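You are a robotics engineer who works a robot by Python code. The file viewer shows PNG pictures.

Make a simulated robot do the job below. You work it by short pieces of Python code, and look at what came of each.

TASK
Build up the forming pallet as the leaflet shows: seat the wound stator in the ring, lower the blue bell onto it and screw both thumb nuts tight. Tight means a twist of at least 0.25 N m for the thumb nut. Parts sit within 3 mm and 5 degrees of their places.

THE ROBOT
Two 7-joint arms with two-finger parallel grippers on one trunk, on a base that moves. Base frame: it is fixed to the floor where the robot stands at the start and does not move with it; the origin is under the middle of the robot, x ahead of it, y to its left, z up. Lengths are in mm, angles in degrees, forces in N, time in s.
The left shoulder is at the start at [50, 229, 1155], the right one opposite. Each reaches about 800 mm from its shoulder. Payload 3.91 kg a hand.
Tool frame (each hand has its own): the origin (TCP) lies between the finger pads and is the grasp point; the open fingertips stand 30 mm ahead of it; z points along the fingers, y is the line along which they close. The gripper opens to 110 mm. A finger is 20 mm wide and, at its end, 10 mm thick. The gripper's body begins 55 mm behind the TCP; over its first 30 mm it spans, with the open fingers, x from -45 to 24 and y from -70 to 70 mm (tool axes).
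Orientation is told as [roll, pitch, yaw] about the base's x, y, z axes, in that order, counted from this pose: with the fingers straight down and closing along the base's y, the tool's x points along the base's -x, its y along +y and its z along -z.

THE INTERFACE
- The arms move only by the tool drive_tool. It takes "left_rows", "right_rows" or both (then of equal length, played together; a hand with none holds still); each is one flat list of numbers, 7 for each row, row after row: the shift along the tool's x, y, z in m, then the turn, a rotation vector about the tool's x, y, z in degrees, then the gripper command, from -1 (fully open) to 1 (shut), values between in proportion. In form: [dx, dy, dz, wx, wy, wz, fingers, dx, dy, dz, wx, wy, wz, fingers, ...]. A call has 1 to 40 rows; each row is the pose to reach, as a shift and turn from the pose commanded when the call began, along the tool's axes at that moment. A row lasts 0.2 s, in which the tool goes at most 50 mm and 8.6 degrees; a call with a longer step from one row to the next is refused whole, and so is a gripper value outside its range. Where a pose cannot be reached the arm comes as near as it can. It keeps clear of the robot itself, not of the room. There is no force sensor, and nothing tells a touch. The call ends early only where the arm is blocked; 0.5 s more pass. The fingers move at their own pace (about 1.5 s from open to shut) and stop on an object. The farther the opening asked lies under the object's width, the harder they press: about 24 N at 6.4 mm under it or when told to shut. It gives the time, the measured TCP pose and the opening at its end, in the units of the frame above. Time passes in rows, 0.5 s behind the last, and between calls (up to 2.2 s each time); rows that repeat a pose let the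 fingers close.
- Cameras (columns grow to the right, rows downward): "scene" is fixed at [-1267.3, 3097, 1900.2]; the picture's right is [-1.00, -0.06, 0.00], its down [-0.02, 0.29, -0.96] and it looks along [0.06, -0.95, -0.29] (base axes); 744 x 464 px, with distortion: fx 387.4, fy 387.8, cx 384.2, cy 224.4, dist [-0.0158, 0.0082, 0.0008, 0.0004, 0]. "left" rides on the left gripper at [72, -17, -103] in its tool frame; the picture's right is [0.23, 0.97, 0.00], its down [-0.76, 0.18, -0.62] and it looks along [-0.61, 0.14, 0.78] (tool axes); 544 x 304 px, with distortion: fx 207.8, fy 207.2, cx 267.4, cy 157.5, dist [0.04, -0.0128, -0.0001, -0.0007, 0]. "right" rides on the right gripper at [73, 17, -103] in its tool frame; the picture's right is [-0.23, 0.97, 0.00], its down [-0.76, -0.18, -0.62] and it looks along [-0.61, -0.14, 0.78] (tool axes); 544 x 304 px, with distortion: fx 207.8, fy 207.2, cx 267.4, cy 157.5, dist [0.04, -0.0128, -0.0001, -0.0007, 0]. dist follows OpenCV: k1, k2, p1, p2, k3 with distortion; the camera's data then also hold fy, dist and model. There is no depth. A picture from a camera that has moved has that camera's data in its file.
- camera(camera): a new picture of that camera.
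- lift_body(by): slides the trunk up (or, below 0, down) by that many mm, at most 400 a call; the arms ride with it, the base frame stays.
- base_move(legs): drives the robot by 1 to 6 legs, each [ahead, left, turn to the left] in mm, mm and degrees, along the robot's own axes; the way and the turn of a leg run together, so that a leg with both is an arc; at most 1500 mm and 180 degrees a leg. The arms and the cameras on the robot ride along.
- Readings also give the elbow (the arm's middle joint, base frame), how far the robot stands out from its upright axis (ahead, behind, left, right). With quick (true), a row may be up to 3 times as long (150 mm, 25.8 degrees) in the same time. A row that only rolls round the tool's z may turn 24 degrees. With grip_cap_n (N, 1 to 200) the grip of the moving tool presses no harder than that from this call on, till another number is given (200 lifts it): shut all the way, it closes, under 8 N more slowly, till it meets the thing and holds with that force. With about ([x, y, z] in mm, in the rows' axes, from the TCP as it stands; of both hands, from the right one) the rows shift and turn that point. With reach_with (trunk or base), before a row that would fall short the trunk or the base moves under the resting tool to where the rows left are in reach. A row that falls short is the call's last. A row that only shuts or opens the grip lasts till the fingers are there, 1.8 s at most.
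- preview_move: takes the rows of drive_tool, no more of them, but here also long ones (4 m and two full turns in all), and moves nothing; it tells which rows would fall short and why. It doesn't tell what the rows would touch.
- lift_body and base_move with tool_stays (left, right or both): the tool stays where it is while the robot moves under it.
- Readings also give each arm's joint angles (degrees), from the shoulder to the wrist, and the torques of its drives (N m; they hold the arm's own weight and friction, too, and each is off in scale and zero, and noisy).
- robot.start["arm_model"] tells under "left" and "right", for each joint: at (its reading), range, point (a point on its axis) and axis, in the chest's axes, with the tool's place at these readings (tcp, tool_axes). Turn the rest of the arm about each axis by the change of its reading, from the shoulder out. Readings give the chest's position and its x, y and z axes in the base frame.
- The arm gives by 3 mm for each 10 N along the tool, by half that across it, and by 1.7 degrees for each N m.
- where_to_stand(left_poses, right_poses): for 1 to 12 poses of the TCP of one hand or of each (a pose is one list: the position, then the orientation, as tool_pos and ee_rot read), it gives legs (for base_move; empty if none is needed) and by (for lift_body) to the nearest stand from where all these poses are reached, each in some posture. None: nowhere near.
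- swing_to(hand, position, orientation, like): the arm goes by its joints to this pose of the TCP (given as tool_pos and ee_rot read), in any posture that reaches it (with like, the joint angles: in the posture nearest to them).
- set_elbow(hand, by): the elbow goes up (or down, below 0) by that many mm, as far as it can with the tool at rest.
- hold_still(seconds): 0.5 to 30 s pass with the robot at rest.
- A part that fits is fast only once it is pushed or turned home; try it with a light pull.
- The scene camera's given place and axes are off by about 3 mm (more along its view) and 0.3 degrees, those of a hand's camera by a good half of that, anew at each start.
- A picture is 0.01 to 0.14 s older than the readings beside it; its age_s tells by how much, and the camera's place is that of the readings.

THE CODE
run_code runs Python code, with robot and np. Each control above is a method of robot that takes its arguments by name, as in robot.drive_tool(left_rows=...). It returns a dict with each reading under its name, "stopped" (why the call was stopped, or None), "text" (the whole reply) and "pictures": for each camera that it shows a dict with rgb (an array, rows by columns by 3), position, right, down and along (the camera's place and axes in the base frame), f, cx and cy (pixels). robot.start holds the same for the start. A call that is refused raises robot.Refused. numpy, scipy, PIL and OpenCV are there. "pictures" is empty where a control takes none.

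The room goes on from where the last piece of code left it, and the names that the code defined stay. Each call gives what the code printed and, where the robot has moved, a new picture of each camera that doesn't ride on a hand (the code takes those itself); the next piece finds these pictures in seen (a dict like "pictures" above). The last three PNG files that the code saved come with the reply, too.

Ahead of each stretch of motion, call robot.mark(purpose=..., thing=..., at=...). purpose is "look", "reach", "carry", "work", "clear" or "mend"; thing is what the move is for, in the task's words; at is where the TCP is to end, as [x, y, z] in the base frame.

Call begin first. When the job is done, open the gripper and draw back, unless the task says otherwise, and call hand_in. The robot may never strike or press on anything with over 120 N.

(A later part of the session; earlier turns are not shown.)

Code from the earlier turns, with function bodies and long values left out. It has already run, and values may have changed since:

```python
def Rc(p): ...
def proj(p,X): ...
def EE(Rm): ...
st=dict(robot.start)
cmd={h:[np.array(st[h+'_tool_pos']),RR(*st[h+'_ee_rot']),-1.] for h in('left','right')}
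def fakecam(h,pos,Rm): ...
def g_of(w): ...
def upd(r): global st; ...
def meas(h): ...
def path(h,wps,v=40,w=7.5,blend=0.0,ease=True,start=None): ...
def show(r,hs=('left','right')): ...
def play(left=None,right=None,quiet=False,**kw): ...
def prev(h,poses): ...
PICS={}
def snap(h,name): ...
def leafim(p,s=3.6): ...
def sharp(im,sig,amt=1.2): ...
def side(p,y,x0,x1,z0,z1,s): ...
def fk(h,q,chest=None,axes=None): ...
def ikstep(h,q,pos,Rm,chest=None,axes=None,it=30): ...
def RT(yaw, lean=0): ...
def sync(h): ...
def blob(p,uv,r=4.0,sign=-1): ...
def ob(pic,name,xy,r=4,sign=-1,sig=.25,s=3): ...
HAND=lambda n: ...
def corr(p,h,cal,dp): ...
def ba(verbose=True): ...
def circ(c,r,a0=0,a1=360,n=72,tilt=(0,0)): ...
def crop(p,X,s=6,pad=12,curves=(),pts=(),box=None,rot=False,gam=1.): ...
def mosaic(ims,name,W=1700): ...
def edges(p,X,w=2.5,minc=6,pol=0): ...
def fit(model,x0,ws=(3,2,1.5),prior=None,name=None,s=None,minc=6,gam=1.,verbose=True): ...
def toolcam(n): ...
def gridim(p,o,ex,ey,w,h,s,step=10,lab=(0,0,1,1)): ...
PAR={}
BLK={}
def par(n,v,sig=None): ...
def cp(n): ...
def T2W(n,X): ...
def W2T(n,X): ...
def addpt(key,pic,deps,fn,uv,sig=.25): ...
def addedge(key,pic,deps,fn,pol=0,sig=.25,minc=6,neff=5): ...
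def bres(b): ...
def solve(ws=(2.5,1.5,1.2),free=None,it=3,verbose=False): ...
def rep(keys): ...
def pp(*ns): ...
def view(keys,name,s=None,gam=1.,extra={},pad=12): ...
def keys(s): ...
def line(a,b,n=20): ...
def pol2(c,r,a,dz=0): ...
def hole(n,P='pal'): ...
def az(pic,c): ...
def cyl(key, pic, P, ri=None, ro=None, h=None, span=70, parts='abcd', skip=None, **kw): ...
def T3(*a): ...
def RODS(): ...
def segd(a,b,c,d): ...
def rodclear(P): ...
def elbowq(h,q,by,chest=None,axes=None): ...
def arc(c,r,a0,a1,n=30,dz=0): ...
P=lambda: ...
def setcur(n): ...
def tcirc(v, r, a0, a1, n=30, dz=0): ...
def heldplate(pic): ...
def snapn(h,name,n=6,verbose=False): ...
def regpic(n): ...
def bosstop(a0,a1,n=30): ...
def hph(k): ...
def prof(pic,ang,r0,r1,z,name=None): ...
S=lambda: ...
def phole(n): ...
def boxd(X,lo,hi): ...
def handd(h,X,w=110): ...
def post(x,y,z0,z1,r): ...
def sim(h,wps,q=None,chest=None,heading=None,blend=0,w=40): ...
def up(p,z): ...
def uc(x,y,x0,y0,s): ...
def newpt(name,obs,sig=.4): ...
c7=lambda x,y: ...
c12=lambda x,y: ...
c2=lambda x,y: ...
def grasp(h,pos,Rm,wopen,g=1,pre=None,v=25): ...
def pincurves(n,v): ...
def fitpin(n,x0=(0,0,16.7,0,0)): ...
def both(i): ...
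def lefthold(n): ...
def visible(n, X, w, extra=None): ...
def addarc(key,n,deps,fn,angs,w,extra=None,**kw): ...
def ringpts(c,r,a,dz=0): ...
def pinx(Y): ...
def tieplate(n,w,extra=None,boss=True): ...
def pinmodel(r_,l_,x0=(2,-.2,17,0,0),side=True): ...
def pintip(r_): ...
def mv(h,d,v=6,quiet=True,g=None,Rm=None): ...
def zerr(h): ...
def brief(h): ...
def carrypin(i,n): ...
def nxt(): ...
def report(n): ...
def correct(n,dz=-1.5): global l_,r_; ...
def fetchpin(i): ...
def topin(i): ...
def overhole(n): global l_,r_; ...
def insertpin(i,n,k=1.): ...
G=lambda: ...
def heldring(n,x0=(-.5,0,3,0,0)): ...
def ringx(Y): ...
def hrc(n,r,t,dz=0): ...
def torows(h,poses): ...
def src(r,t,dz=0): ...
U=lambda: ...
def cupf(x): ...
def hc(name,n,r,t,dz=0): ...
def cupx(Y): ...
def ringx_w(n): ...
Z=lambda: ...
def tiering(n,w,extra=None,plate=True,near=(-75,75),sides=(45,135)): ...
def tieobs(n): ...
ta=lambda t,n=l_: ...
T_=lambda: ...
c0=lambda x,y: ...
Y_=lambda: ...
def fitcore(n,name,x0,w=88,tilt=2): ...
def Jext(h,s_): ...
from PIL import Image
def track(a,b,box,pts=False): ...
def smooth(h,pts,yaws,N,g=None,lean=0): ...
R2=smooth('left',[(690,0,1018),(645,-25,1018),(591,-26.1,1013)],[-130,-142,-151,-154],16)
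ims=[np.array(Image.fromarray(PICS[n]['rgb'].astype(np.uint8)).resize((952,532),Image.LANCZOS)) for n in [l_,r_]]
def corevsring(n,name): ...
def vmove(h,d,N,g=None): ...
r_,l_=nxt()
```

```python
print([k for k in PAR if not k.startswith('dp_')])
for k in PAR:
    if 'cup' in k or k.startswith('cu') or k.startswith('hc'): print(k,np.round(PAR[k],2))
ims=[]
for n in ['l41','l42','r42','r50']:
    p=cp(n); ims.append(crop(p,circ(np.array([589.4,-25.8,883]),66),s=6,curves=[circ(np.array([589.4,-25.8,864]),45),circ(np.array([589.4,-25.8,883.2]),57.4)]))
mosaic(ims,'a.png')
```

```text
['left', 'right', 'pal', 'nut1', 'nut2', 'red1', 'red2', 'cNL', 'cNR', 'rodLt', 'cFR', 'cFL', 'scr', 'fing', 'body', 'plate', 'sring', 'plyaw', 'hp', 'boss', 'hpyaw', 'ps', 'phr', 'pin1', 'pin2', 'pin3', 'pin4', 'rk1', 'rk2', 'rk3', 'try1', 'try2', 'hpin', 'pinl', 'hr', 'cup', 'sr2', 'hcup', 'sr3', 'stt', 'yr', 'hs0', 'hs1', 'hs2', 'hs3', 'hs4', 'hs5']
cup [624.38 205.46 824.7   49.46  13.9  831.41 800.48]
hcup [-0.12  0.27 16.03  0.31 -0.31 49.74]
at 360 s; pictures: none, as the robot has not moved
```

View /workdir/runs/start0/a.png

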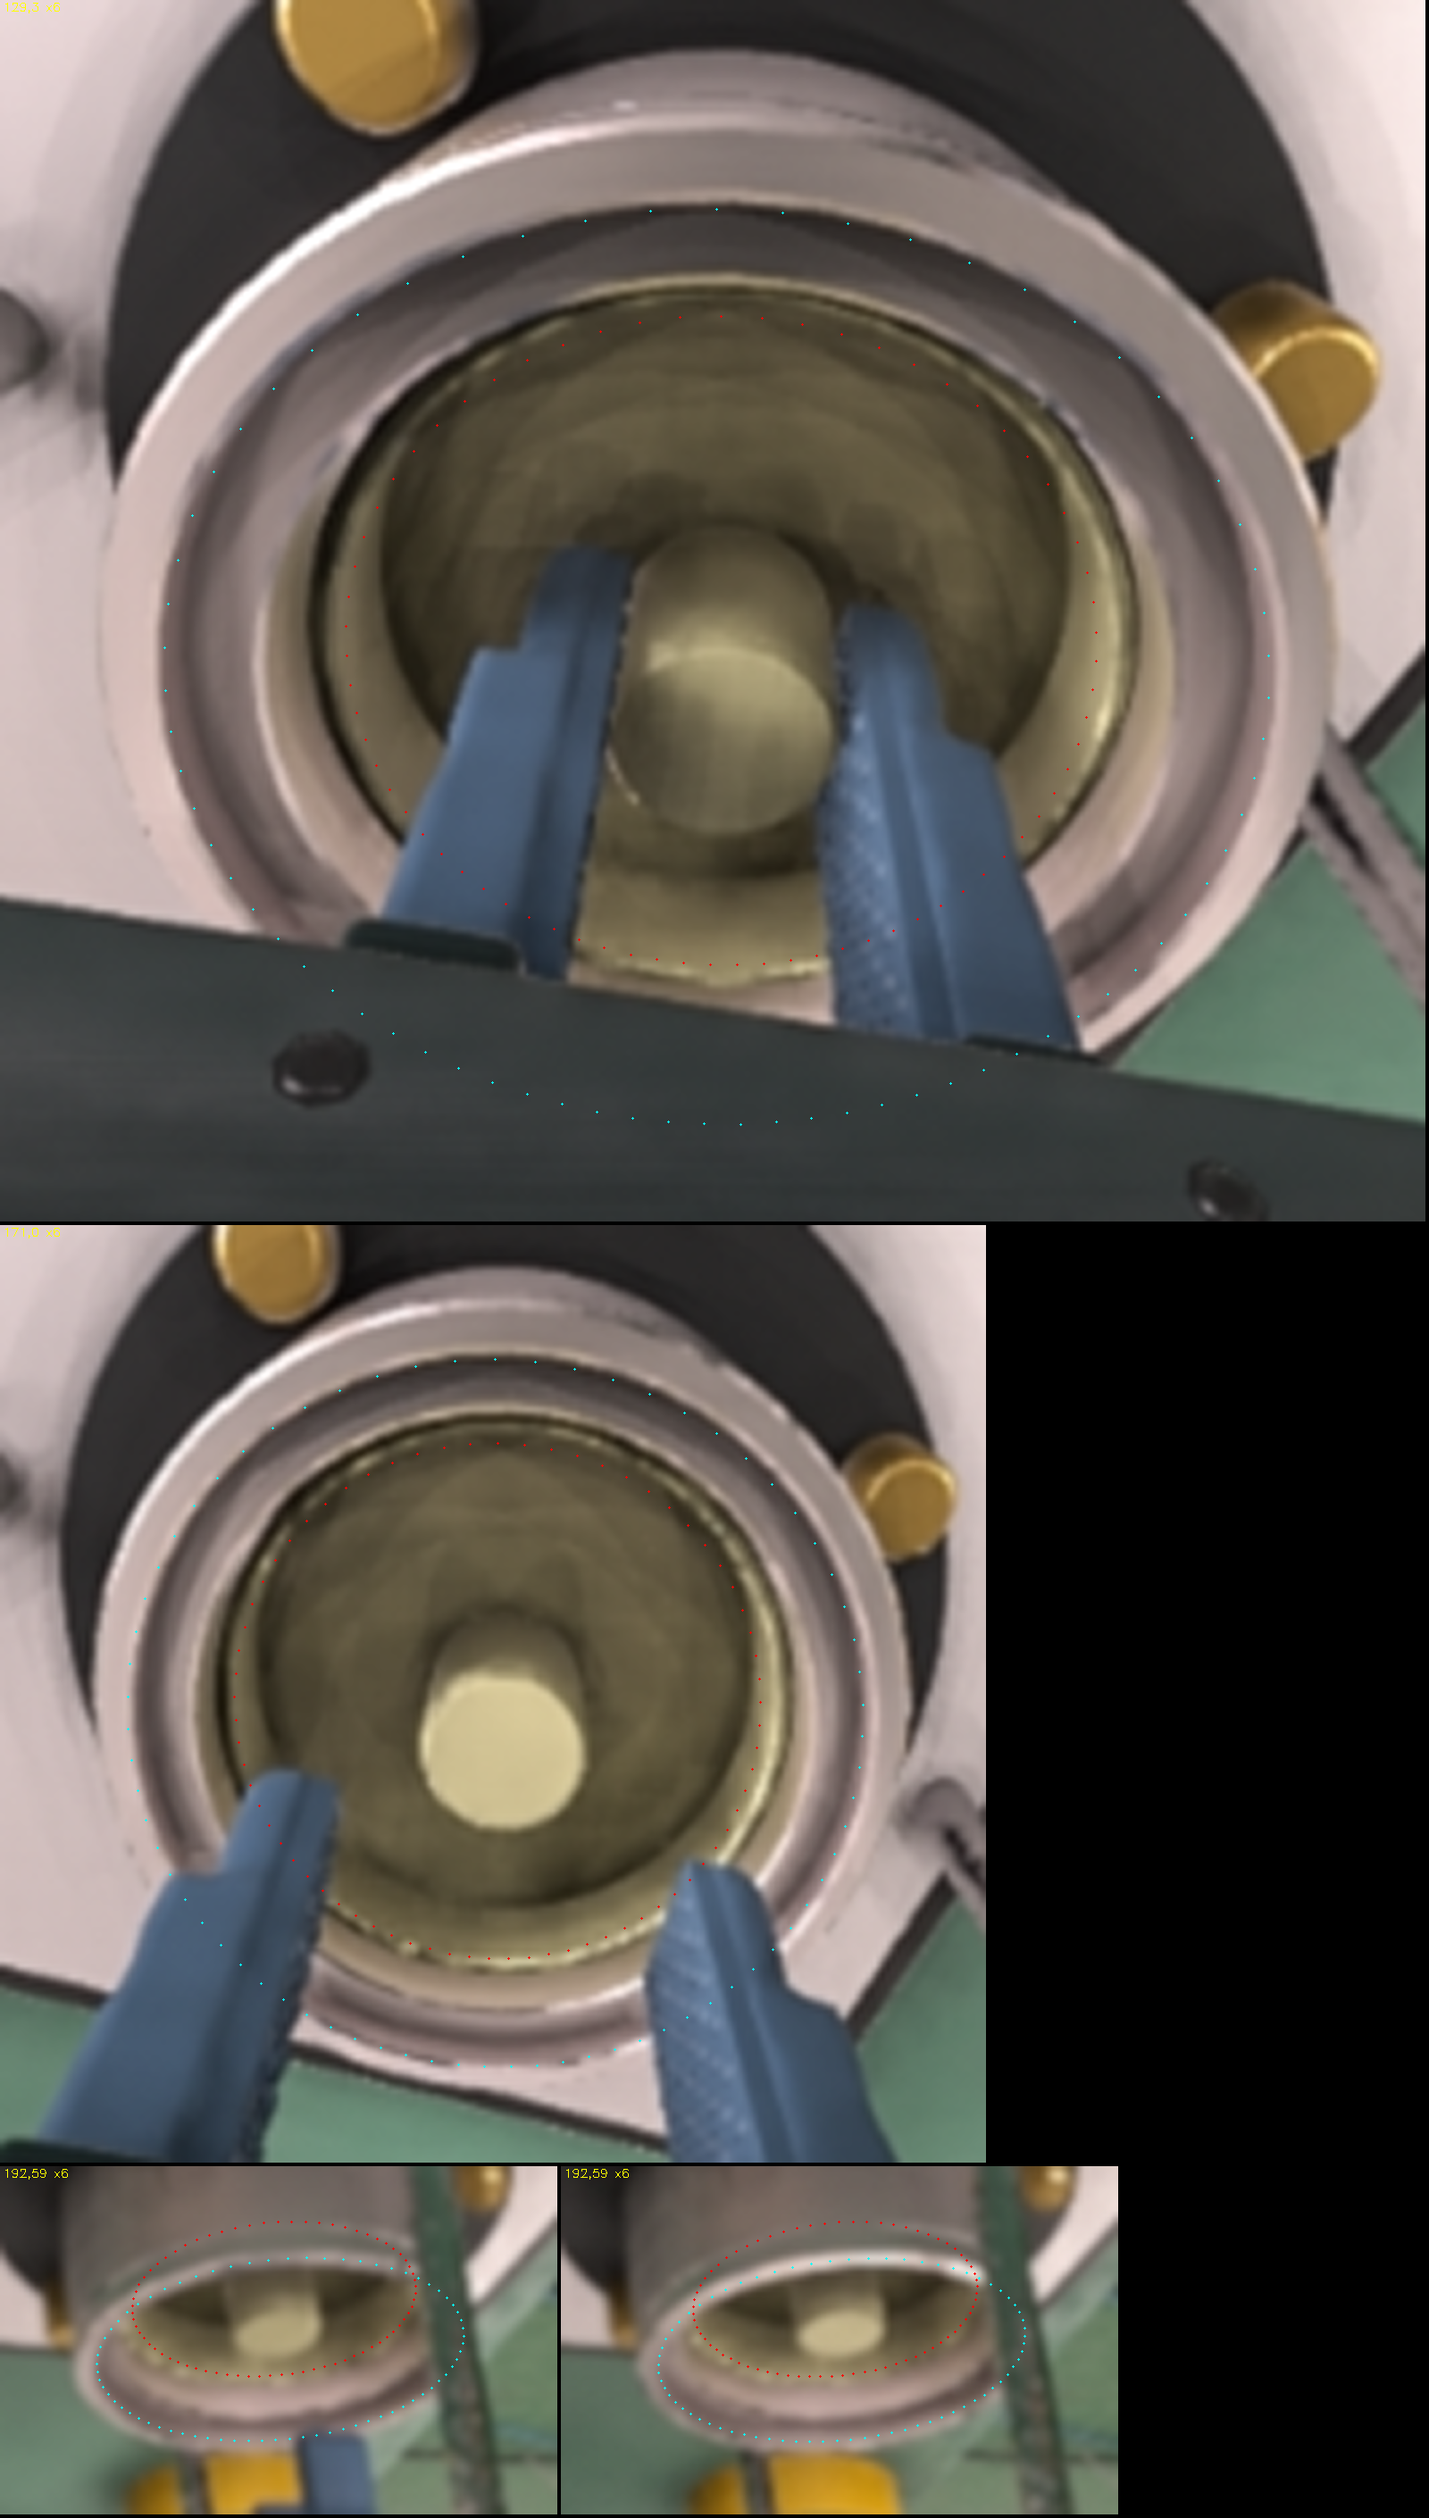

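```python
robot.mark(purpose='carry',thing='wound stator',at=[590,-25,952])
p0=cmd['left'][0].copy();R0=cmd['left'][1];g0=cmd['left'][2]
ds=[(0.2,0.3,2),(0.6,0.9,5),(1.0,1.5,8),(1.2,1.8,9.5),(1.2,1.8,9),(1.2,1.8,7),(1.2,1.8,4),(1.2,1.8,1),(1.2,1.8,-2),(1.2,1.8,-3)]
play(left=[(p0+np.array(d),R0,g0) for d in ds])
r_,l_=nxt()
par('hs6',PAR['hs5'].copy())
corevsring(l_,'hs6')
```

```text
t 363.9 stopped None
left [590.1, -25.7, 965.4] [0.2, 0.1, -154.3] w 28.1 err [-2.1 -1.1 -5.6] q [97.9, 12.2, -98.1, 118.6, 93.6, -80.7, -53.8] tq [15.68, 1.39, 14.2, -2.15, 0.15, -0.14, -0.04] elbow [621.3, 267.6, 1201.6]
[ 680.8 -208.9 1026.3] [-21.27  36.95 -82.06]
hs6 [ 0.    0.27 26.31  0.25  0.07] +- [0.08 0.12 0.48 0.41 0.15]
hs6_t1_l57 n49 0.01/0.18; hs6_b1_l57 n16 -0.03/0.09
world [590.8 -25.  936.7] [590.8 -24.6 884.3]
dp [ 0.95  0.59 -0.48  0.02 -0.03  0.  ] ring [589.44 -25.76 883.23]
at 375 s; pictures: scene
```

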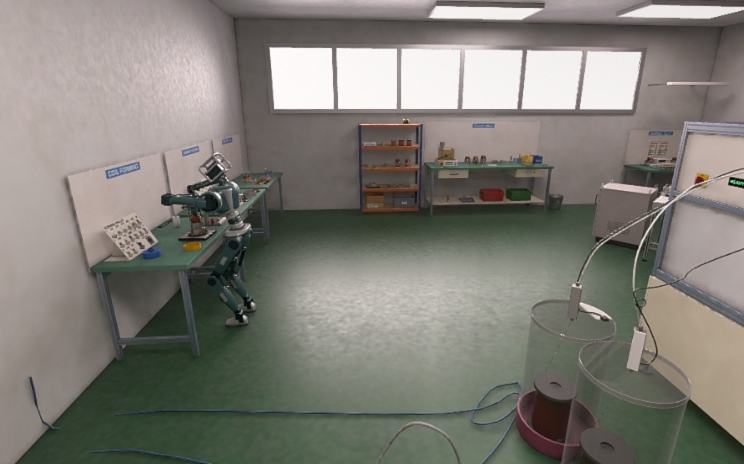

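```python
print(st['right_tool_pos'],st['right_ee_rot'],st['right_joint angles'],st['right_elbow'])
p=PICS[r_]; print({k:(np.round(v,3) if k not in('rgb','dist','model') else None) for k,v in p.items() if k!='rgb'})
p=PICS['r56']; print({k:(np.round(v,3) if k not in('rgb','dist','model') else None) for k,v in p.items() if k!='rgb'})
ims=[np.array(Image.fromarray(PICS[n]['rgb'].astype(np.uint8)).resize((952,532),Image.LANCZOS)) for n in [l_,r_]]
Image.fromarray(np.hstack(ims)).save('b.png')
```

```text
[678.9, -209.6, 1024.4] [-0.2, -42.0, 131.0] [117.6, 59.4, -124.4, 105.8, -36.2, 76.8, 84.6] [544.0, -500.5, 1234.7]
Traceback (most recent call last):
  File "code97", line 3, in <module>
    p=PICS[r_]; print({k:(np.round(v,3) if k not in('rgb','dist','model') else None) for k,v in p.items() if k!='rgb'})
                          ~~~~~~~~^^^^^
TypeError: unsupported operand type(s) for *: 'dict' and 'float'
at 375 s; pictures: none, as the robot has not moved
```

```python
for n in ['r56',r_]:
    p=PICS[n]; print(n,list(p.keys()),np.round(p['position'],1),np.round(p['along'],3),np.round(p['right'],3))
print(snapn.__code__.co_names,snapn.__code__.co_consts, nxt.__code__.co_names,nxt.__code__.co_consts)
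ims=[np.array(Image.fromarray(PICS[n]['rgb'].astype(np.uint8)).resize((952,532),Image.LANCZOS)) for n in [l_,r_]]
Image.fromarray(np.hstack(ims)).save('b.png')
```

```text
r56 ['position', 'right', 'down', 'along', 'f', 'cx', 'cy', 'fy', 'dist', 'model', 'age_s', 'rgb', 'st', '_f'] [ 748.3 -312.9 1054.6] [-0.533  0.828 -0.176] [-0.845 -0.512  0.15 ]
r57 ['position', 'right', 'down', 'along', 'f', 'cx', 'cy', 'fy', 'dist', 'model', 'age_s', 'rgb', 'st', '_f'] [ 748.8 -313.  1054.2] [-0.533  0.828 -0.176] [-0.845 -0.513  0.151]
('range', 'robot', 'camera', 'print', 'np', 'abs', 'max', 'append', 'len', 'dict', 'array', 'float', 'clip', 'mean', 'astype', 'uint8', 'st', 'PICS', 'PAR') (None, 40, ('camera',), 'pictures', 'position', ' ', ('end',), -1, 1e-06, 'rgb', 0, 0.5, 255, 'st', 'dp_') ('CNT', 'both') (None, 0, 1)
at 375 s; pictures: b.png
```

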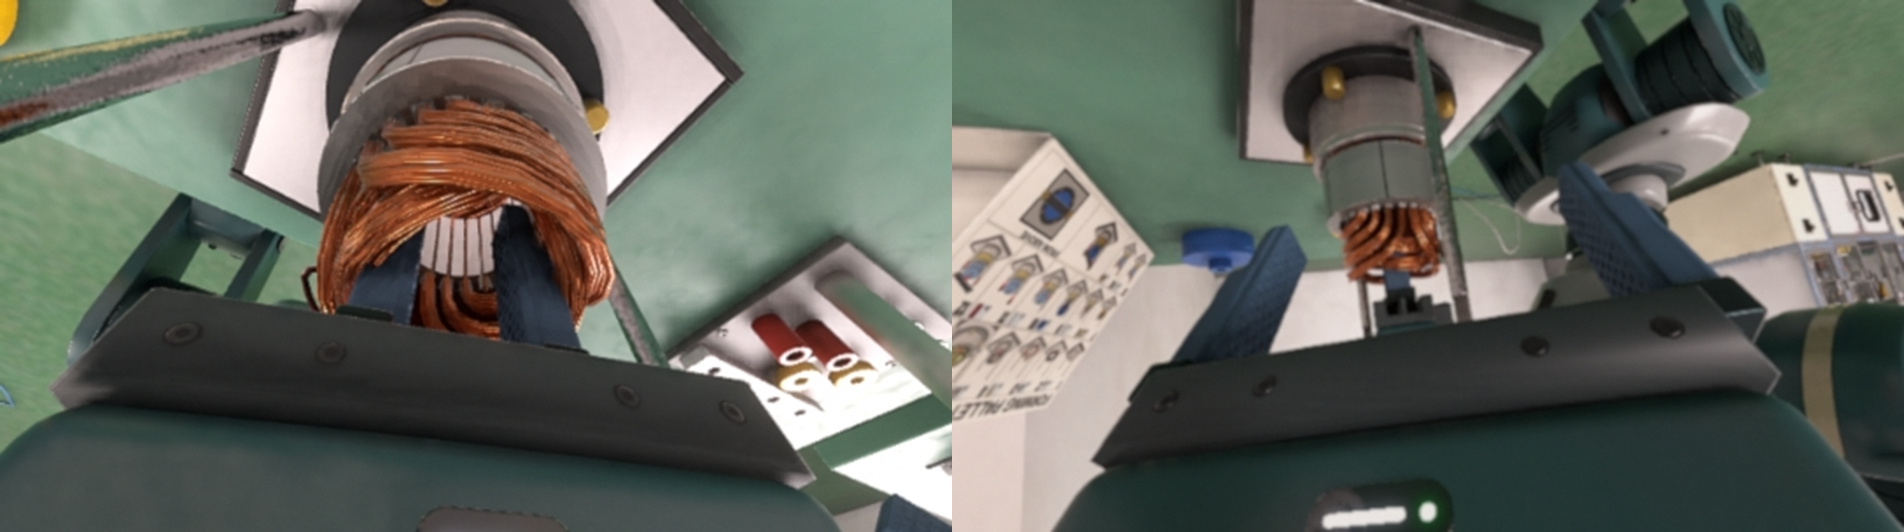

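```python
import types,builtins
R0=np.diag([-1.,1,-1])
def gl(c,acc):
    import dis
    for i in dis.get_instructions(c):
        if i.opname in('LOAD_GLOBAL','LOAD_NAME'): acc.add(i.argval)
    for k in c.co_consts:
        if isinstance(k,types.CodeType): gl(k,acc)
use={}
for nm,fo in list(globals().items()):
    if isinstance(fo,types.FunctionType) and fo.__code__.co_filename.startswith('code'):
        acc=set(); gl(fo.__code__,acc)
        for a_ in acc:
            if a_ in globals() and not callable(globals()[a_]) and not isinstance(globals()[a_],types.ModuleType): use.setdefault(a_,[]).append(nm)
for a_,v_ in use.items(): print(a_,v_[:8])
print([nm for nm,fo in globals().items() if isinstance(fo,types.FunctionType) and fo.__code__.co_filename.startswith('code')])
print(EE(cmd['left'][1]),EE(cmd['right'][1]),np.abs(RT(-154,0)-cmd['left'][1]).max())
```

```text
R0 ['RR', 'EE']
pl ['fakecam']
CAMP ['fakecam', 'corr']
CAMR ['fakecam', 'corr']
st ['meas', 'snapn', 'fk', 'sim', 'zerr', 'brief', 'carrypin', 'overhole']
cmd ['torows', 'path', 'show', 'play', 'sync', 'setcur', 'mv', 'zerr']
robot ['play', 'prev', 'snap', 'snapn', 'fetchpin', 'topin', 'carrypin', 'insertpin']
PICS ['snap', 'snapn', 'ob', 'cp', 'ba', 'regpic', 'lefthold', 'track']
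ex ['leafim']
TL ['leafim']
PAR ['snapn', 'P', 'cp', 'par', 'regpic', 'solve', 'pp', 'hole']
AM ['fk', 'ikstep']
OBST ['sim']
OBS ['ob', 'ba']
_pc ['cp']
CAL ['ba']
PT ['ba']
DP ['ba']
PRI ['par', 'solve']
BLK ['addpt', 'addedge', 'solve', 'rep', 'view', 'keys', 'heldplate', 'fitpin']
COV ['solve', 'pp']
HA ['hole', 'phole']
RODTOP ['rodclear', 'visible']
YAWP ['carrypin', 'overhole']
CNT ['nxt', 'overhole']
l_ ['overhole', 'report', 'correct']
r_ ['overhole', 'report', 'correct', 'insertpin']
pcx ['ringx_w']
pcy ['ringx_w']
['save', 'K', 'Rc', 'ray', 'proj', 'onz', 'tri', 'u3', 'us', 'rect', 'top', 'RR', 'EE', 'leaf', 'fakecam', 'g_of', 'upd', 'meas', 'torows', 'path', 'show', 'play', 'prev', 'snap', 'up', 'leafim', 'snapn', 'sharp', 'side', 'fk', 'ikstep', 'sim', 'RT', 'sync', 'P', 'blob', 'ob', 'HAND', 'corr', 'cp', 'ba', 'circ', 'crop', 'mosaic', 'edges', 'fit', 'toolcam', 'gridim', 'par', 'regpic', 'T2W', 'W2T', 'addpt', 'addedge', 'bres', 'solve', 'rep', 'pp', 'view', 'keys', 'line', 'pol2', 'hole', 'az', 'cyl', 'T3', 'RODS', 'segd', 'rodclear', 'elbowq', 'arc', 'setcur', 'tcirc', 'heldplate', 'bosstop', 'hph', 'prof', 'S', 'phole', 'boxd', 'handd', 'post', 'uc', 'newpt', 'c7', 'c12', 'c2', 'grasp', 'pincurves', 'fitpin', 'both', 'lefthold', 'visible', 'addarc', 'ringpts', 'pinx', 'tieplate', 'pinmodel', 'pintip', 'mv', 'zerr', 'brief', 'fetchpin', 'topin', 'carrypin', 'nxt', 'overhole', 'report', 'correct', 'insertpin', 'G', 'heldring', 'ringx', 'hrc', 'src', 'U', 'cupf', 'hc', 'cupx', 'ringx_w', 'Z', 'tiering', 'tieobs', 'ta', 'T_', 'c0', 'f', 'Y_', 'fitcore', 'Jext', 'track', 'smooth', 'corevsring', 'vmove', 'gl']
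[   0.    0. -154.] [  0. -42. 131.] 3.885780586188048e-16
at 375 s; pictures: none, as the robot has not moved
```

```python
def rel(h,ds,g=None):
    pa,Ra,ga=cmd[h]; pa=pa.copy()
    return [(pa+np.array(d[:3],float),Ra,(d[3] if len(d)>3 else (ga if g is None else g))) for d in ds]
play(left=rel('left',[(-0.5,-0.4,1.5),(-0.9,-0.8,1.5),(-0.9,-0.8,0),(-0.9,-0.8,-2.5),(-0.9,-0.8,-5.5),(-0.9,-0.8,-8.5),(-0.9,-0.8,-11.5),(-0.9,-0.8,-14.5),(-0.9,-0.8,-17),(-0.9,-0.8,-18.5)]))
r_,l_=nxt()
par('hs7',PAR['hs6'].copy())
corevsring(l_,'hs7')
view([k for k in BLK if k.endswith(l_)],'a.png',s=5)
mosaic([crop(cp(r_),np.array([[589,-26,830],[589,-26,1010],[520,-80,900],[660,30,900.]]),s=6,rot=True)],'b.png')
```

```text
t 379.9 stopped None
left [588.8, -26.8, 954.3] [0.0, -0.1, -154.2] w 28.1 err [-2.5 -1.4  1.8] q [96.5, 11.7, -99.0, 118.3, 92.0, -80.2, -53.4] tq [10.3, 0.0, 7.29, -0.38, 0.35, 0.34, -0.01] elbow [624.8, 270.0, 1192.4]
[ 679.5 -209.6 1025.9] [ -0.29 -41.92 131.12]
hs7 [ 0.04  0.24 26.64  0.1   0.3 ] +- [0.08 0.12 0.47 0.41 0.15]
hs7_t1_l58 n44 0.01/0.12; hs7_b1_l58 n16 0.01/0.12
world [590.4 -26.3 926.7] [590.6 -26.1 874.3]
dp [ 0.74  0.43 -0.4  -0.03  0.03  0.01] ring [589.44 -25.76 883.23]
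at 383 s; pictures: scene, a.png, b.png
```

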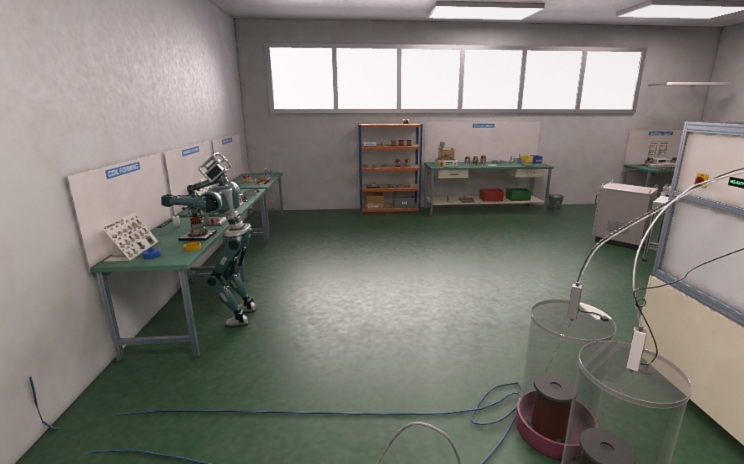

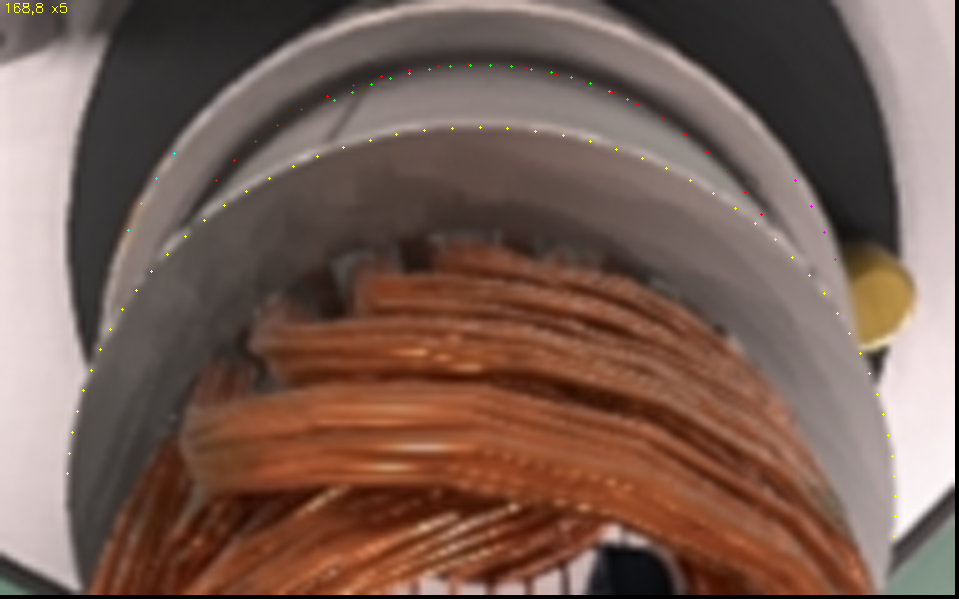

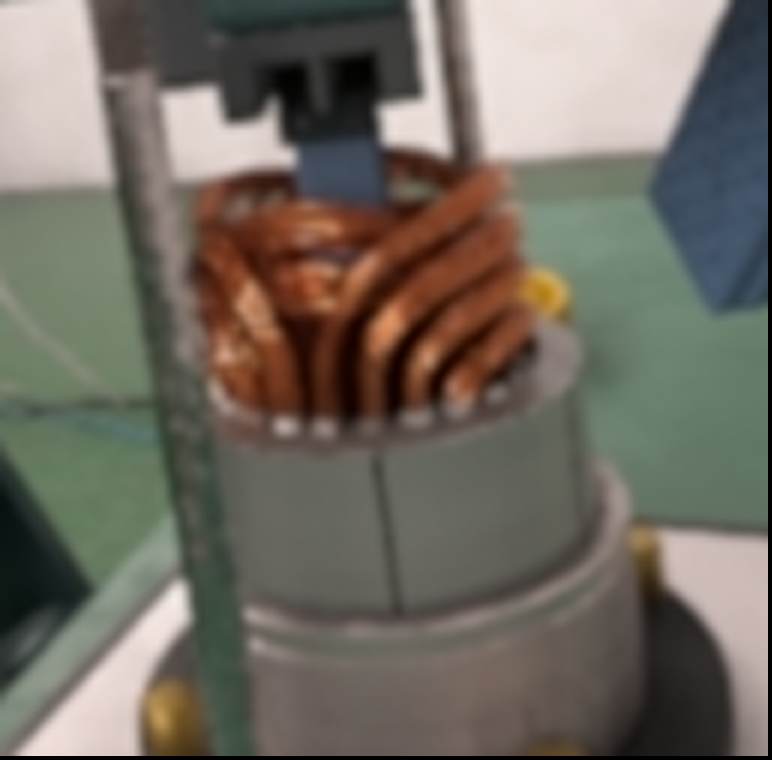

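```python
print(Y_(), st['chest position'], st['trunk travel left (down, up)'])
for yaw in (-159.5,-120,-70,-30):
    r=prev('left',[(np.array([591,-26,1100.]),RT(-154,0),0),(np.array([570,200,1080.]),RT(yaw,0),0),(np.array([540,260,930.]),RT(yaw,0),0),(np.array([474,275,890.]),RT(yaw,0),0),(np.array([474,275,858.]),RT(yaw,0),0)])
q=np.array(st['left_joint angles'],float)
for j4 in (100,120,135,144):
    q[3]=j4; o=fk('left',q)
    print(j4,[np.round(a,0) if np.ndim(a)<2 else np.shape(a) for a in o] if j4==100 else '')
    P_=[a for a in o if np.shape(a)==(7,3)][0]
    print(np.linalg.norm(P_[5]-P_[1]), P_[1].round())
```

```text
[474.09626673 275.10727781 833.18733416  63.18605263  56.89325298
 799.8704917 ] [294.7, -34.5, 1162.8] [-381.0, 122.0]
left hand would fall short: row 4, 5 (row 4: joint 4 at its end (1 is at the shoulder); short by 78.0 mm and 0.0 degrees; the last pose is in reach with the trunk moved by 50.0 mm; with reach_with the robot looks for a place from which the rows are in reach)
left hand would fall short: row 4, 5 (row 4: joint 4 at its end (1 is at the shoulder); short by 78.0 mm and 0.0 degrees; the last pose is in reach with the trunk moved by 50.0 mm; with reach_with the robot looks for a place from which the rows are in reach)
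left hand would fall short: row 4, 5 (row 4: joint 4 at its end (1 is at the shoulder); short by 76.0 mm and 0.0 degrees; the last pose is in reach with the trunk moved by 50.0 mm; with reach_with the robot looks for a place from which the rows are in reach)
left hand would fall short: row 4, 5 (row 4: joint 4 at its end (1 is at the shoulder); short by 78.0 mm and 0.0 degrees; the last pose is in reach with the trunk moved by 50.0 mm; with reach_with the robot looks for a place from which the rows are in reach)
100 [array([695., -26., 961.]), (3, 3), (7, 3), (7, 3)]
422.8336462096842 [ 324.  198. 1163.]
120 
339.7789004641472 [ 324.  198. 1163.]
135 
270.5806811924028 [ 324.  198. 1163.]
144 
226.77454005665894 [ 324.  198. 1163.]
at 386 s; pictures: scene
```

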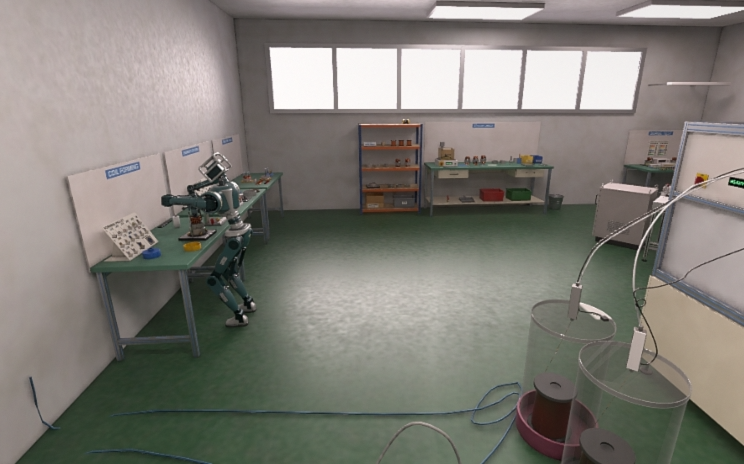

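```python
robot.mark(purpose='clear',thing='wound stator',at=[589,-26,1054])
play(left=rel('left',[(-0.8,-0.5,1.5,g_of(8))]*3),quiet=True)
print(st['left_width'],st['left_tool_pos'])
assert st['left_width']<14
r=robot.lift_body(by=100); upd(r); show(r)
for h in('left','right'): cmd[h][0]=cmd[h][0]+[0,0,100]
print(st['chest position'],st['chest axes'])
r_,l_=nxt()
ims=[np.array(Image.fromarray(PICS[n]['rgb'].astype(np.uint8)).resize((952,532),Image.LANCZOS)) for n in [l_,r_]]
Image.fromarray(np.hstack(ims)).save('b.png')
```

```text
8.3 [587.4, -27.3, 956.5]
t 389.2 stopped the arm was blocked (the scanner: something stands in the trunk's way); the commanded pose is now the measured one
left [587.4, -26.3, 1008.9] [0.1, -0.1, -154.4] w 8.3 err [-3.1 -0.4 54.9] q [98.0, 11.7, -99.1, 118.7, 93.5, -79.6, -53.4] tq [10.28, 0.89, 6.01, -1.17, 0.1, -0.12, -0.05] elbow [623.2, 270.1, 1250.6]
right [678.8, -209.2, 1077.7] [-0.2, -41.9, 131.1] w 109.7 err [ 1.8  1.8 50.7] q [118.2, 59.4, -124.6, 105.7, -35.9, 77.0, 84.7] tq [12.32, -2.63, 5.76, -1.67, 0.74, 0.0, -0.09] elbow [543.7, -502.1, 1280.1]
[294.8, -35.4, 1211.1] [[0.9961, 0.0881, 0.0], [-0.0881, 0.9961, 0.0], [0.0, 0.0, 1.0]]
[ 678.9 -209.3 1077.3] [ -0.26 -41.88 131.18]
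at 389 s; pictures: scene, b.png
```

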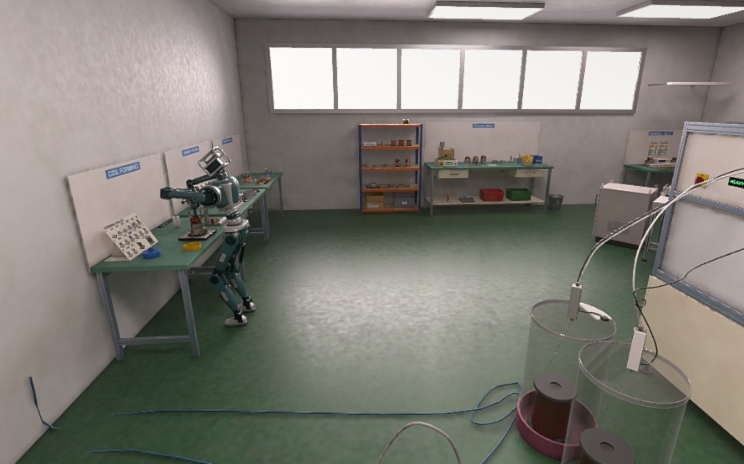

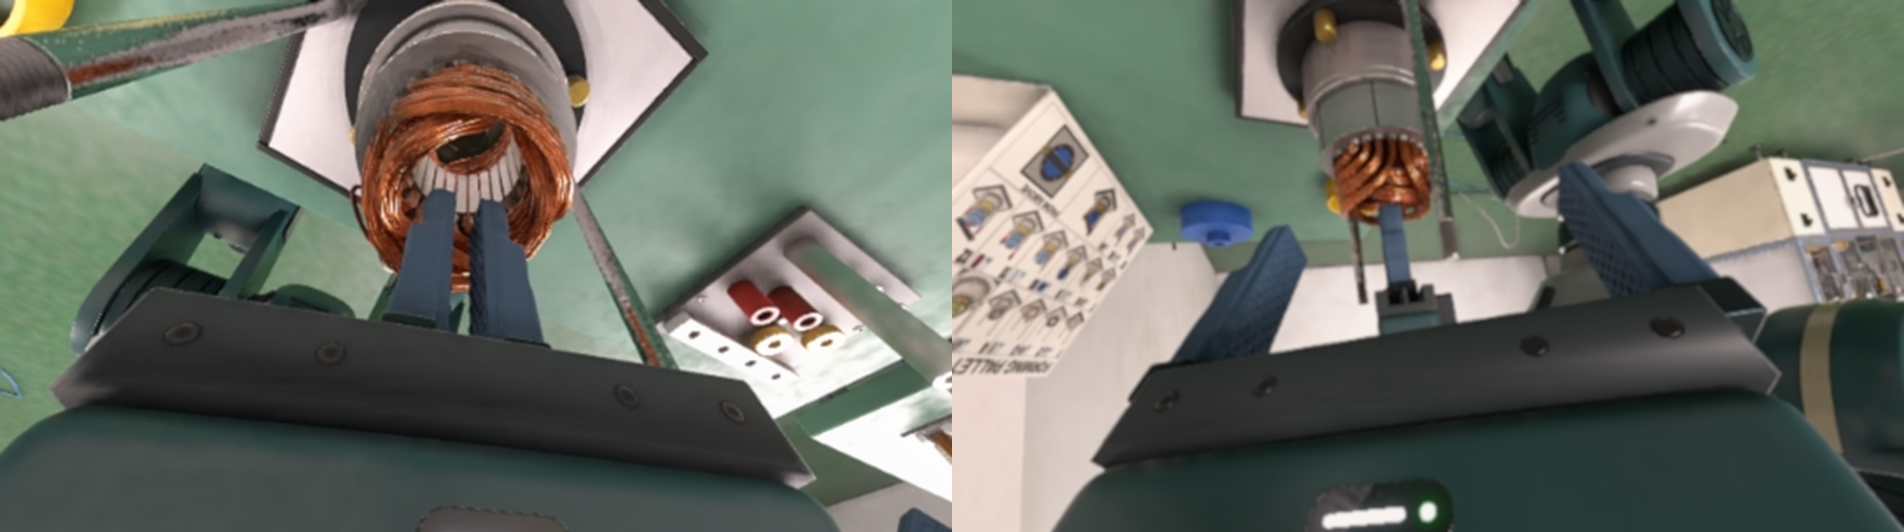

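```python
sync('left');sync('right')
print(cmd['left'][0],EE(cmd['left'][1]),cmd['left'][2],cmd['right'][0],EE(cmd['right'][1]),cmd['right'][2])
def seenin(X,margin=10):
    out=[]
    for n in PICS:
        if n[0]=='s': continue
        try: p=cp(n)
        except Exception as e: continue
        d=np.array(X,float)-np.array(p['position']); z=d@np.array(p['along'])
        if z<30 or np.linalg.norm(d)>2.2*z: continue
        uu=proj(p,np.array([X],float))[0]
        lim=(150+0.1*uu[0]) if n[0]=='l' else (205-0.1*uu[0])
        if margin<uu[0]<544-margin and margin<uu[1]<lim+5: out.append((n,uu.round().astype(int).tolist(),int(np.linalg.norm(d))))
    return out
print('mandrel',seenin([940,-278,880]))
print('bar',seenin([1075,-355,815]))
print('bell',seenin([700,470,840]))
```

```text
[ 587.4  -26.3 1008.9] [ 1.000e-01 -1.000e-01 -1.544e+02] 0.8545454545454545 [ 678.8 -209.2 1077.7] [ -0.2 -41.9 131.1] -1.0
mandrel [('l4', [318, 151], 747), ('l5', [319, 151], 748), ('r3', [349, 161], 468), ('r4', [81, 195], 254), ('l6', [307, 149], 732), ('l7', [307, 150], 729), ('l8', [307, 149], 730), ('l9', [306, 149], 730), ('l10', [306, 149], 730), ('l11', [307, 149], 730), ('l12', [306, 149], 730), ('l13', [306, 149], 730), ('l14', [306, 149], 730), ('l15', [307, 149], 731), ('l16', [306, 149], 731), ('l17', [306, 149], 731), ('l18', [306, 149], 731), ('l19', [306, 149], 731), ('l20', [306, 149], 731), ('l21', [307, 149], 731), ('l22', [306, 149], 731), ('l24', [306, 149], 731), ('l25', [306, 149], 731), ('r26', [47, 161], 643), ('l27', [306, 149], 731), ('l28', [306, 149], 731), ('l32', [306, 149], 730), ('l33', [307, 149], 730), ('l34', [307, 149], 730), ('l54', [484, 202], 510)]
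bar [('l4', [339, 146], 898), ('l5', [339, 146], 900), ('l6', [329, 144], 879), ('l7', [329, 145], 877), ('l8', [329, 145], 877), ('l9', [328, 144], 878), ('l10', [328, 144], 878), ('l11', [328, 144], 878), ('l12', [328, 144], 878), ('l13', [328, 144], 878), ('l14', [328, 145], 878), ('l15', [328, 144], 879), ('l16', [328, 144], 879), ('l17', [328, 144], 878), ('l18', [328, 144], 879), ('l19', [328, 144], 879), ('l20', [328, 144], 879), ('l21', [328, 144], 879), ('l22', [328, 144], 879), ('l24', [328, 144], 879), ('l25', [328, 144], 879), ('r26', [36, 169], 810), ('l27', [328, 144], 879), ('l28', [328, 144], 879), ('r29', [480, 71], 318), ('l32', [328, 145], 878), ('l33', [329, 144], 878), ('l34', [329, 144], 878)]
bell [('l0', [382, 178], 624), ('l1', [367, 66], 418), ('r35', [152, 149], 815), ('l35', [472, 187], 364), ('l36', [430, 177], 674), ('l37', [430, 177], 674), ('r38', [152, 149], 816), ('r39', [152, 148], 815), ('r40', [152, 148], 815), ('r41', [152, 148], 815), ('r42', [152, 148], 815), ('r43', [152, 148], 816), ('l43', [295, 161], 406), ('l44', [334, 186], 356), ('r46', [152, 148], 813), ('l47', [331, 179], 362), ('r49', [152, 149], 814), ('r50', [152, 149], 814), ('r51', [152, 149], 814), ('r52', [152, 149], 814), ('r53', [152, 149], 814), ('r54', [153, 149], 815), ('r55', [153, 148], 815), ('r56', [152, 148], 815), ('r57', [152, 148], 815), ('r58', [153, 148], 815), ('r59', [151, 134], 830)]
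at 389 s; pictures: none, as the robot has not moved
```

```python
def boxpts(c,hx,hy,z0,z1): return np.array([[c[0]+a*hx,c[1]+b*hy,z] for a in(-1,1) for b in(-1,1) for z in(z0,z1)],float)
def mos2(ims,name,W=1900):
    rowsL=[];cur=[];w=0
    for im in ims:
        im=np.array(im)
        if w+im.shape[1]>W and cur: rowsL.append(cur);cur=[];w=0
        cur.append(im);w+=im.shape[1]+4
    rowsL.append(cur)
    Ht=sum(max(i.shape[0] for i in r_0)+4 for r_0 in rowsL); Wt=max(sum(i.shape[1]+4 for i in r_0) for r_0 in rowsL)
    out=np.zeros((Ht,Wt,3),np.uint8);yy=0
    for r_0 in rowsL:
        xx=0
        for i in r_0: out[yy:yy+i.shape[0],xx:xx+i.shape[1]]=i[...,:3];xx+=i.shape[1]+4
        yy+=max(i.shape[0] for i in r_0)+4
    im=Image.fromarray(out); sc=min(1,1990/Wt,1990/Ht)
    if sc<1: im=im.resize((int(Wt*sc),int(Ht*sc)),Image.LANCZOS); print('scaled',sc)
    im.save(name)
B=boxpts((940,-278),30,30,800,955)
mos2([crop(cp(n),B,s=s_,pad=6) for n,s_ in [('l54',6),('r3',7),('l10',9),('r26',7),('r4',3)]],'a.png')
mos2([crop(cp('r29'),None,s=3,box=(0,0,544,304)) ],'b.png')
B=boxpts((700,470),65,65,800,880)
mos2([crop(cp(n),B,s=s_,pad=4) for n,s_ in [('l1',7),('l43',7),('l35',6),('r56',10)]],'c.png')
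```

```text
at 389 s; pictures: a.png, b.png, c.png
```

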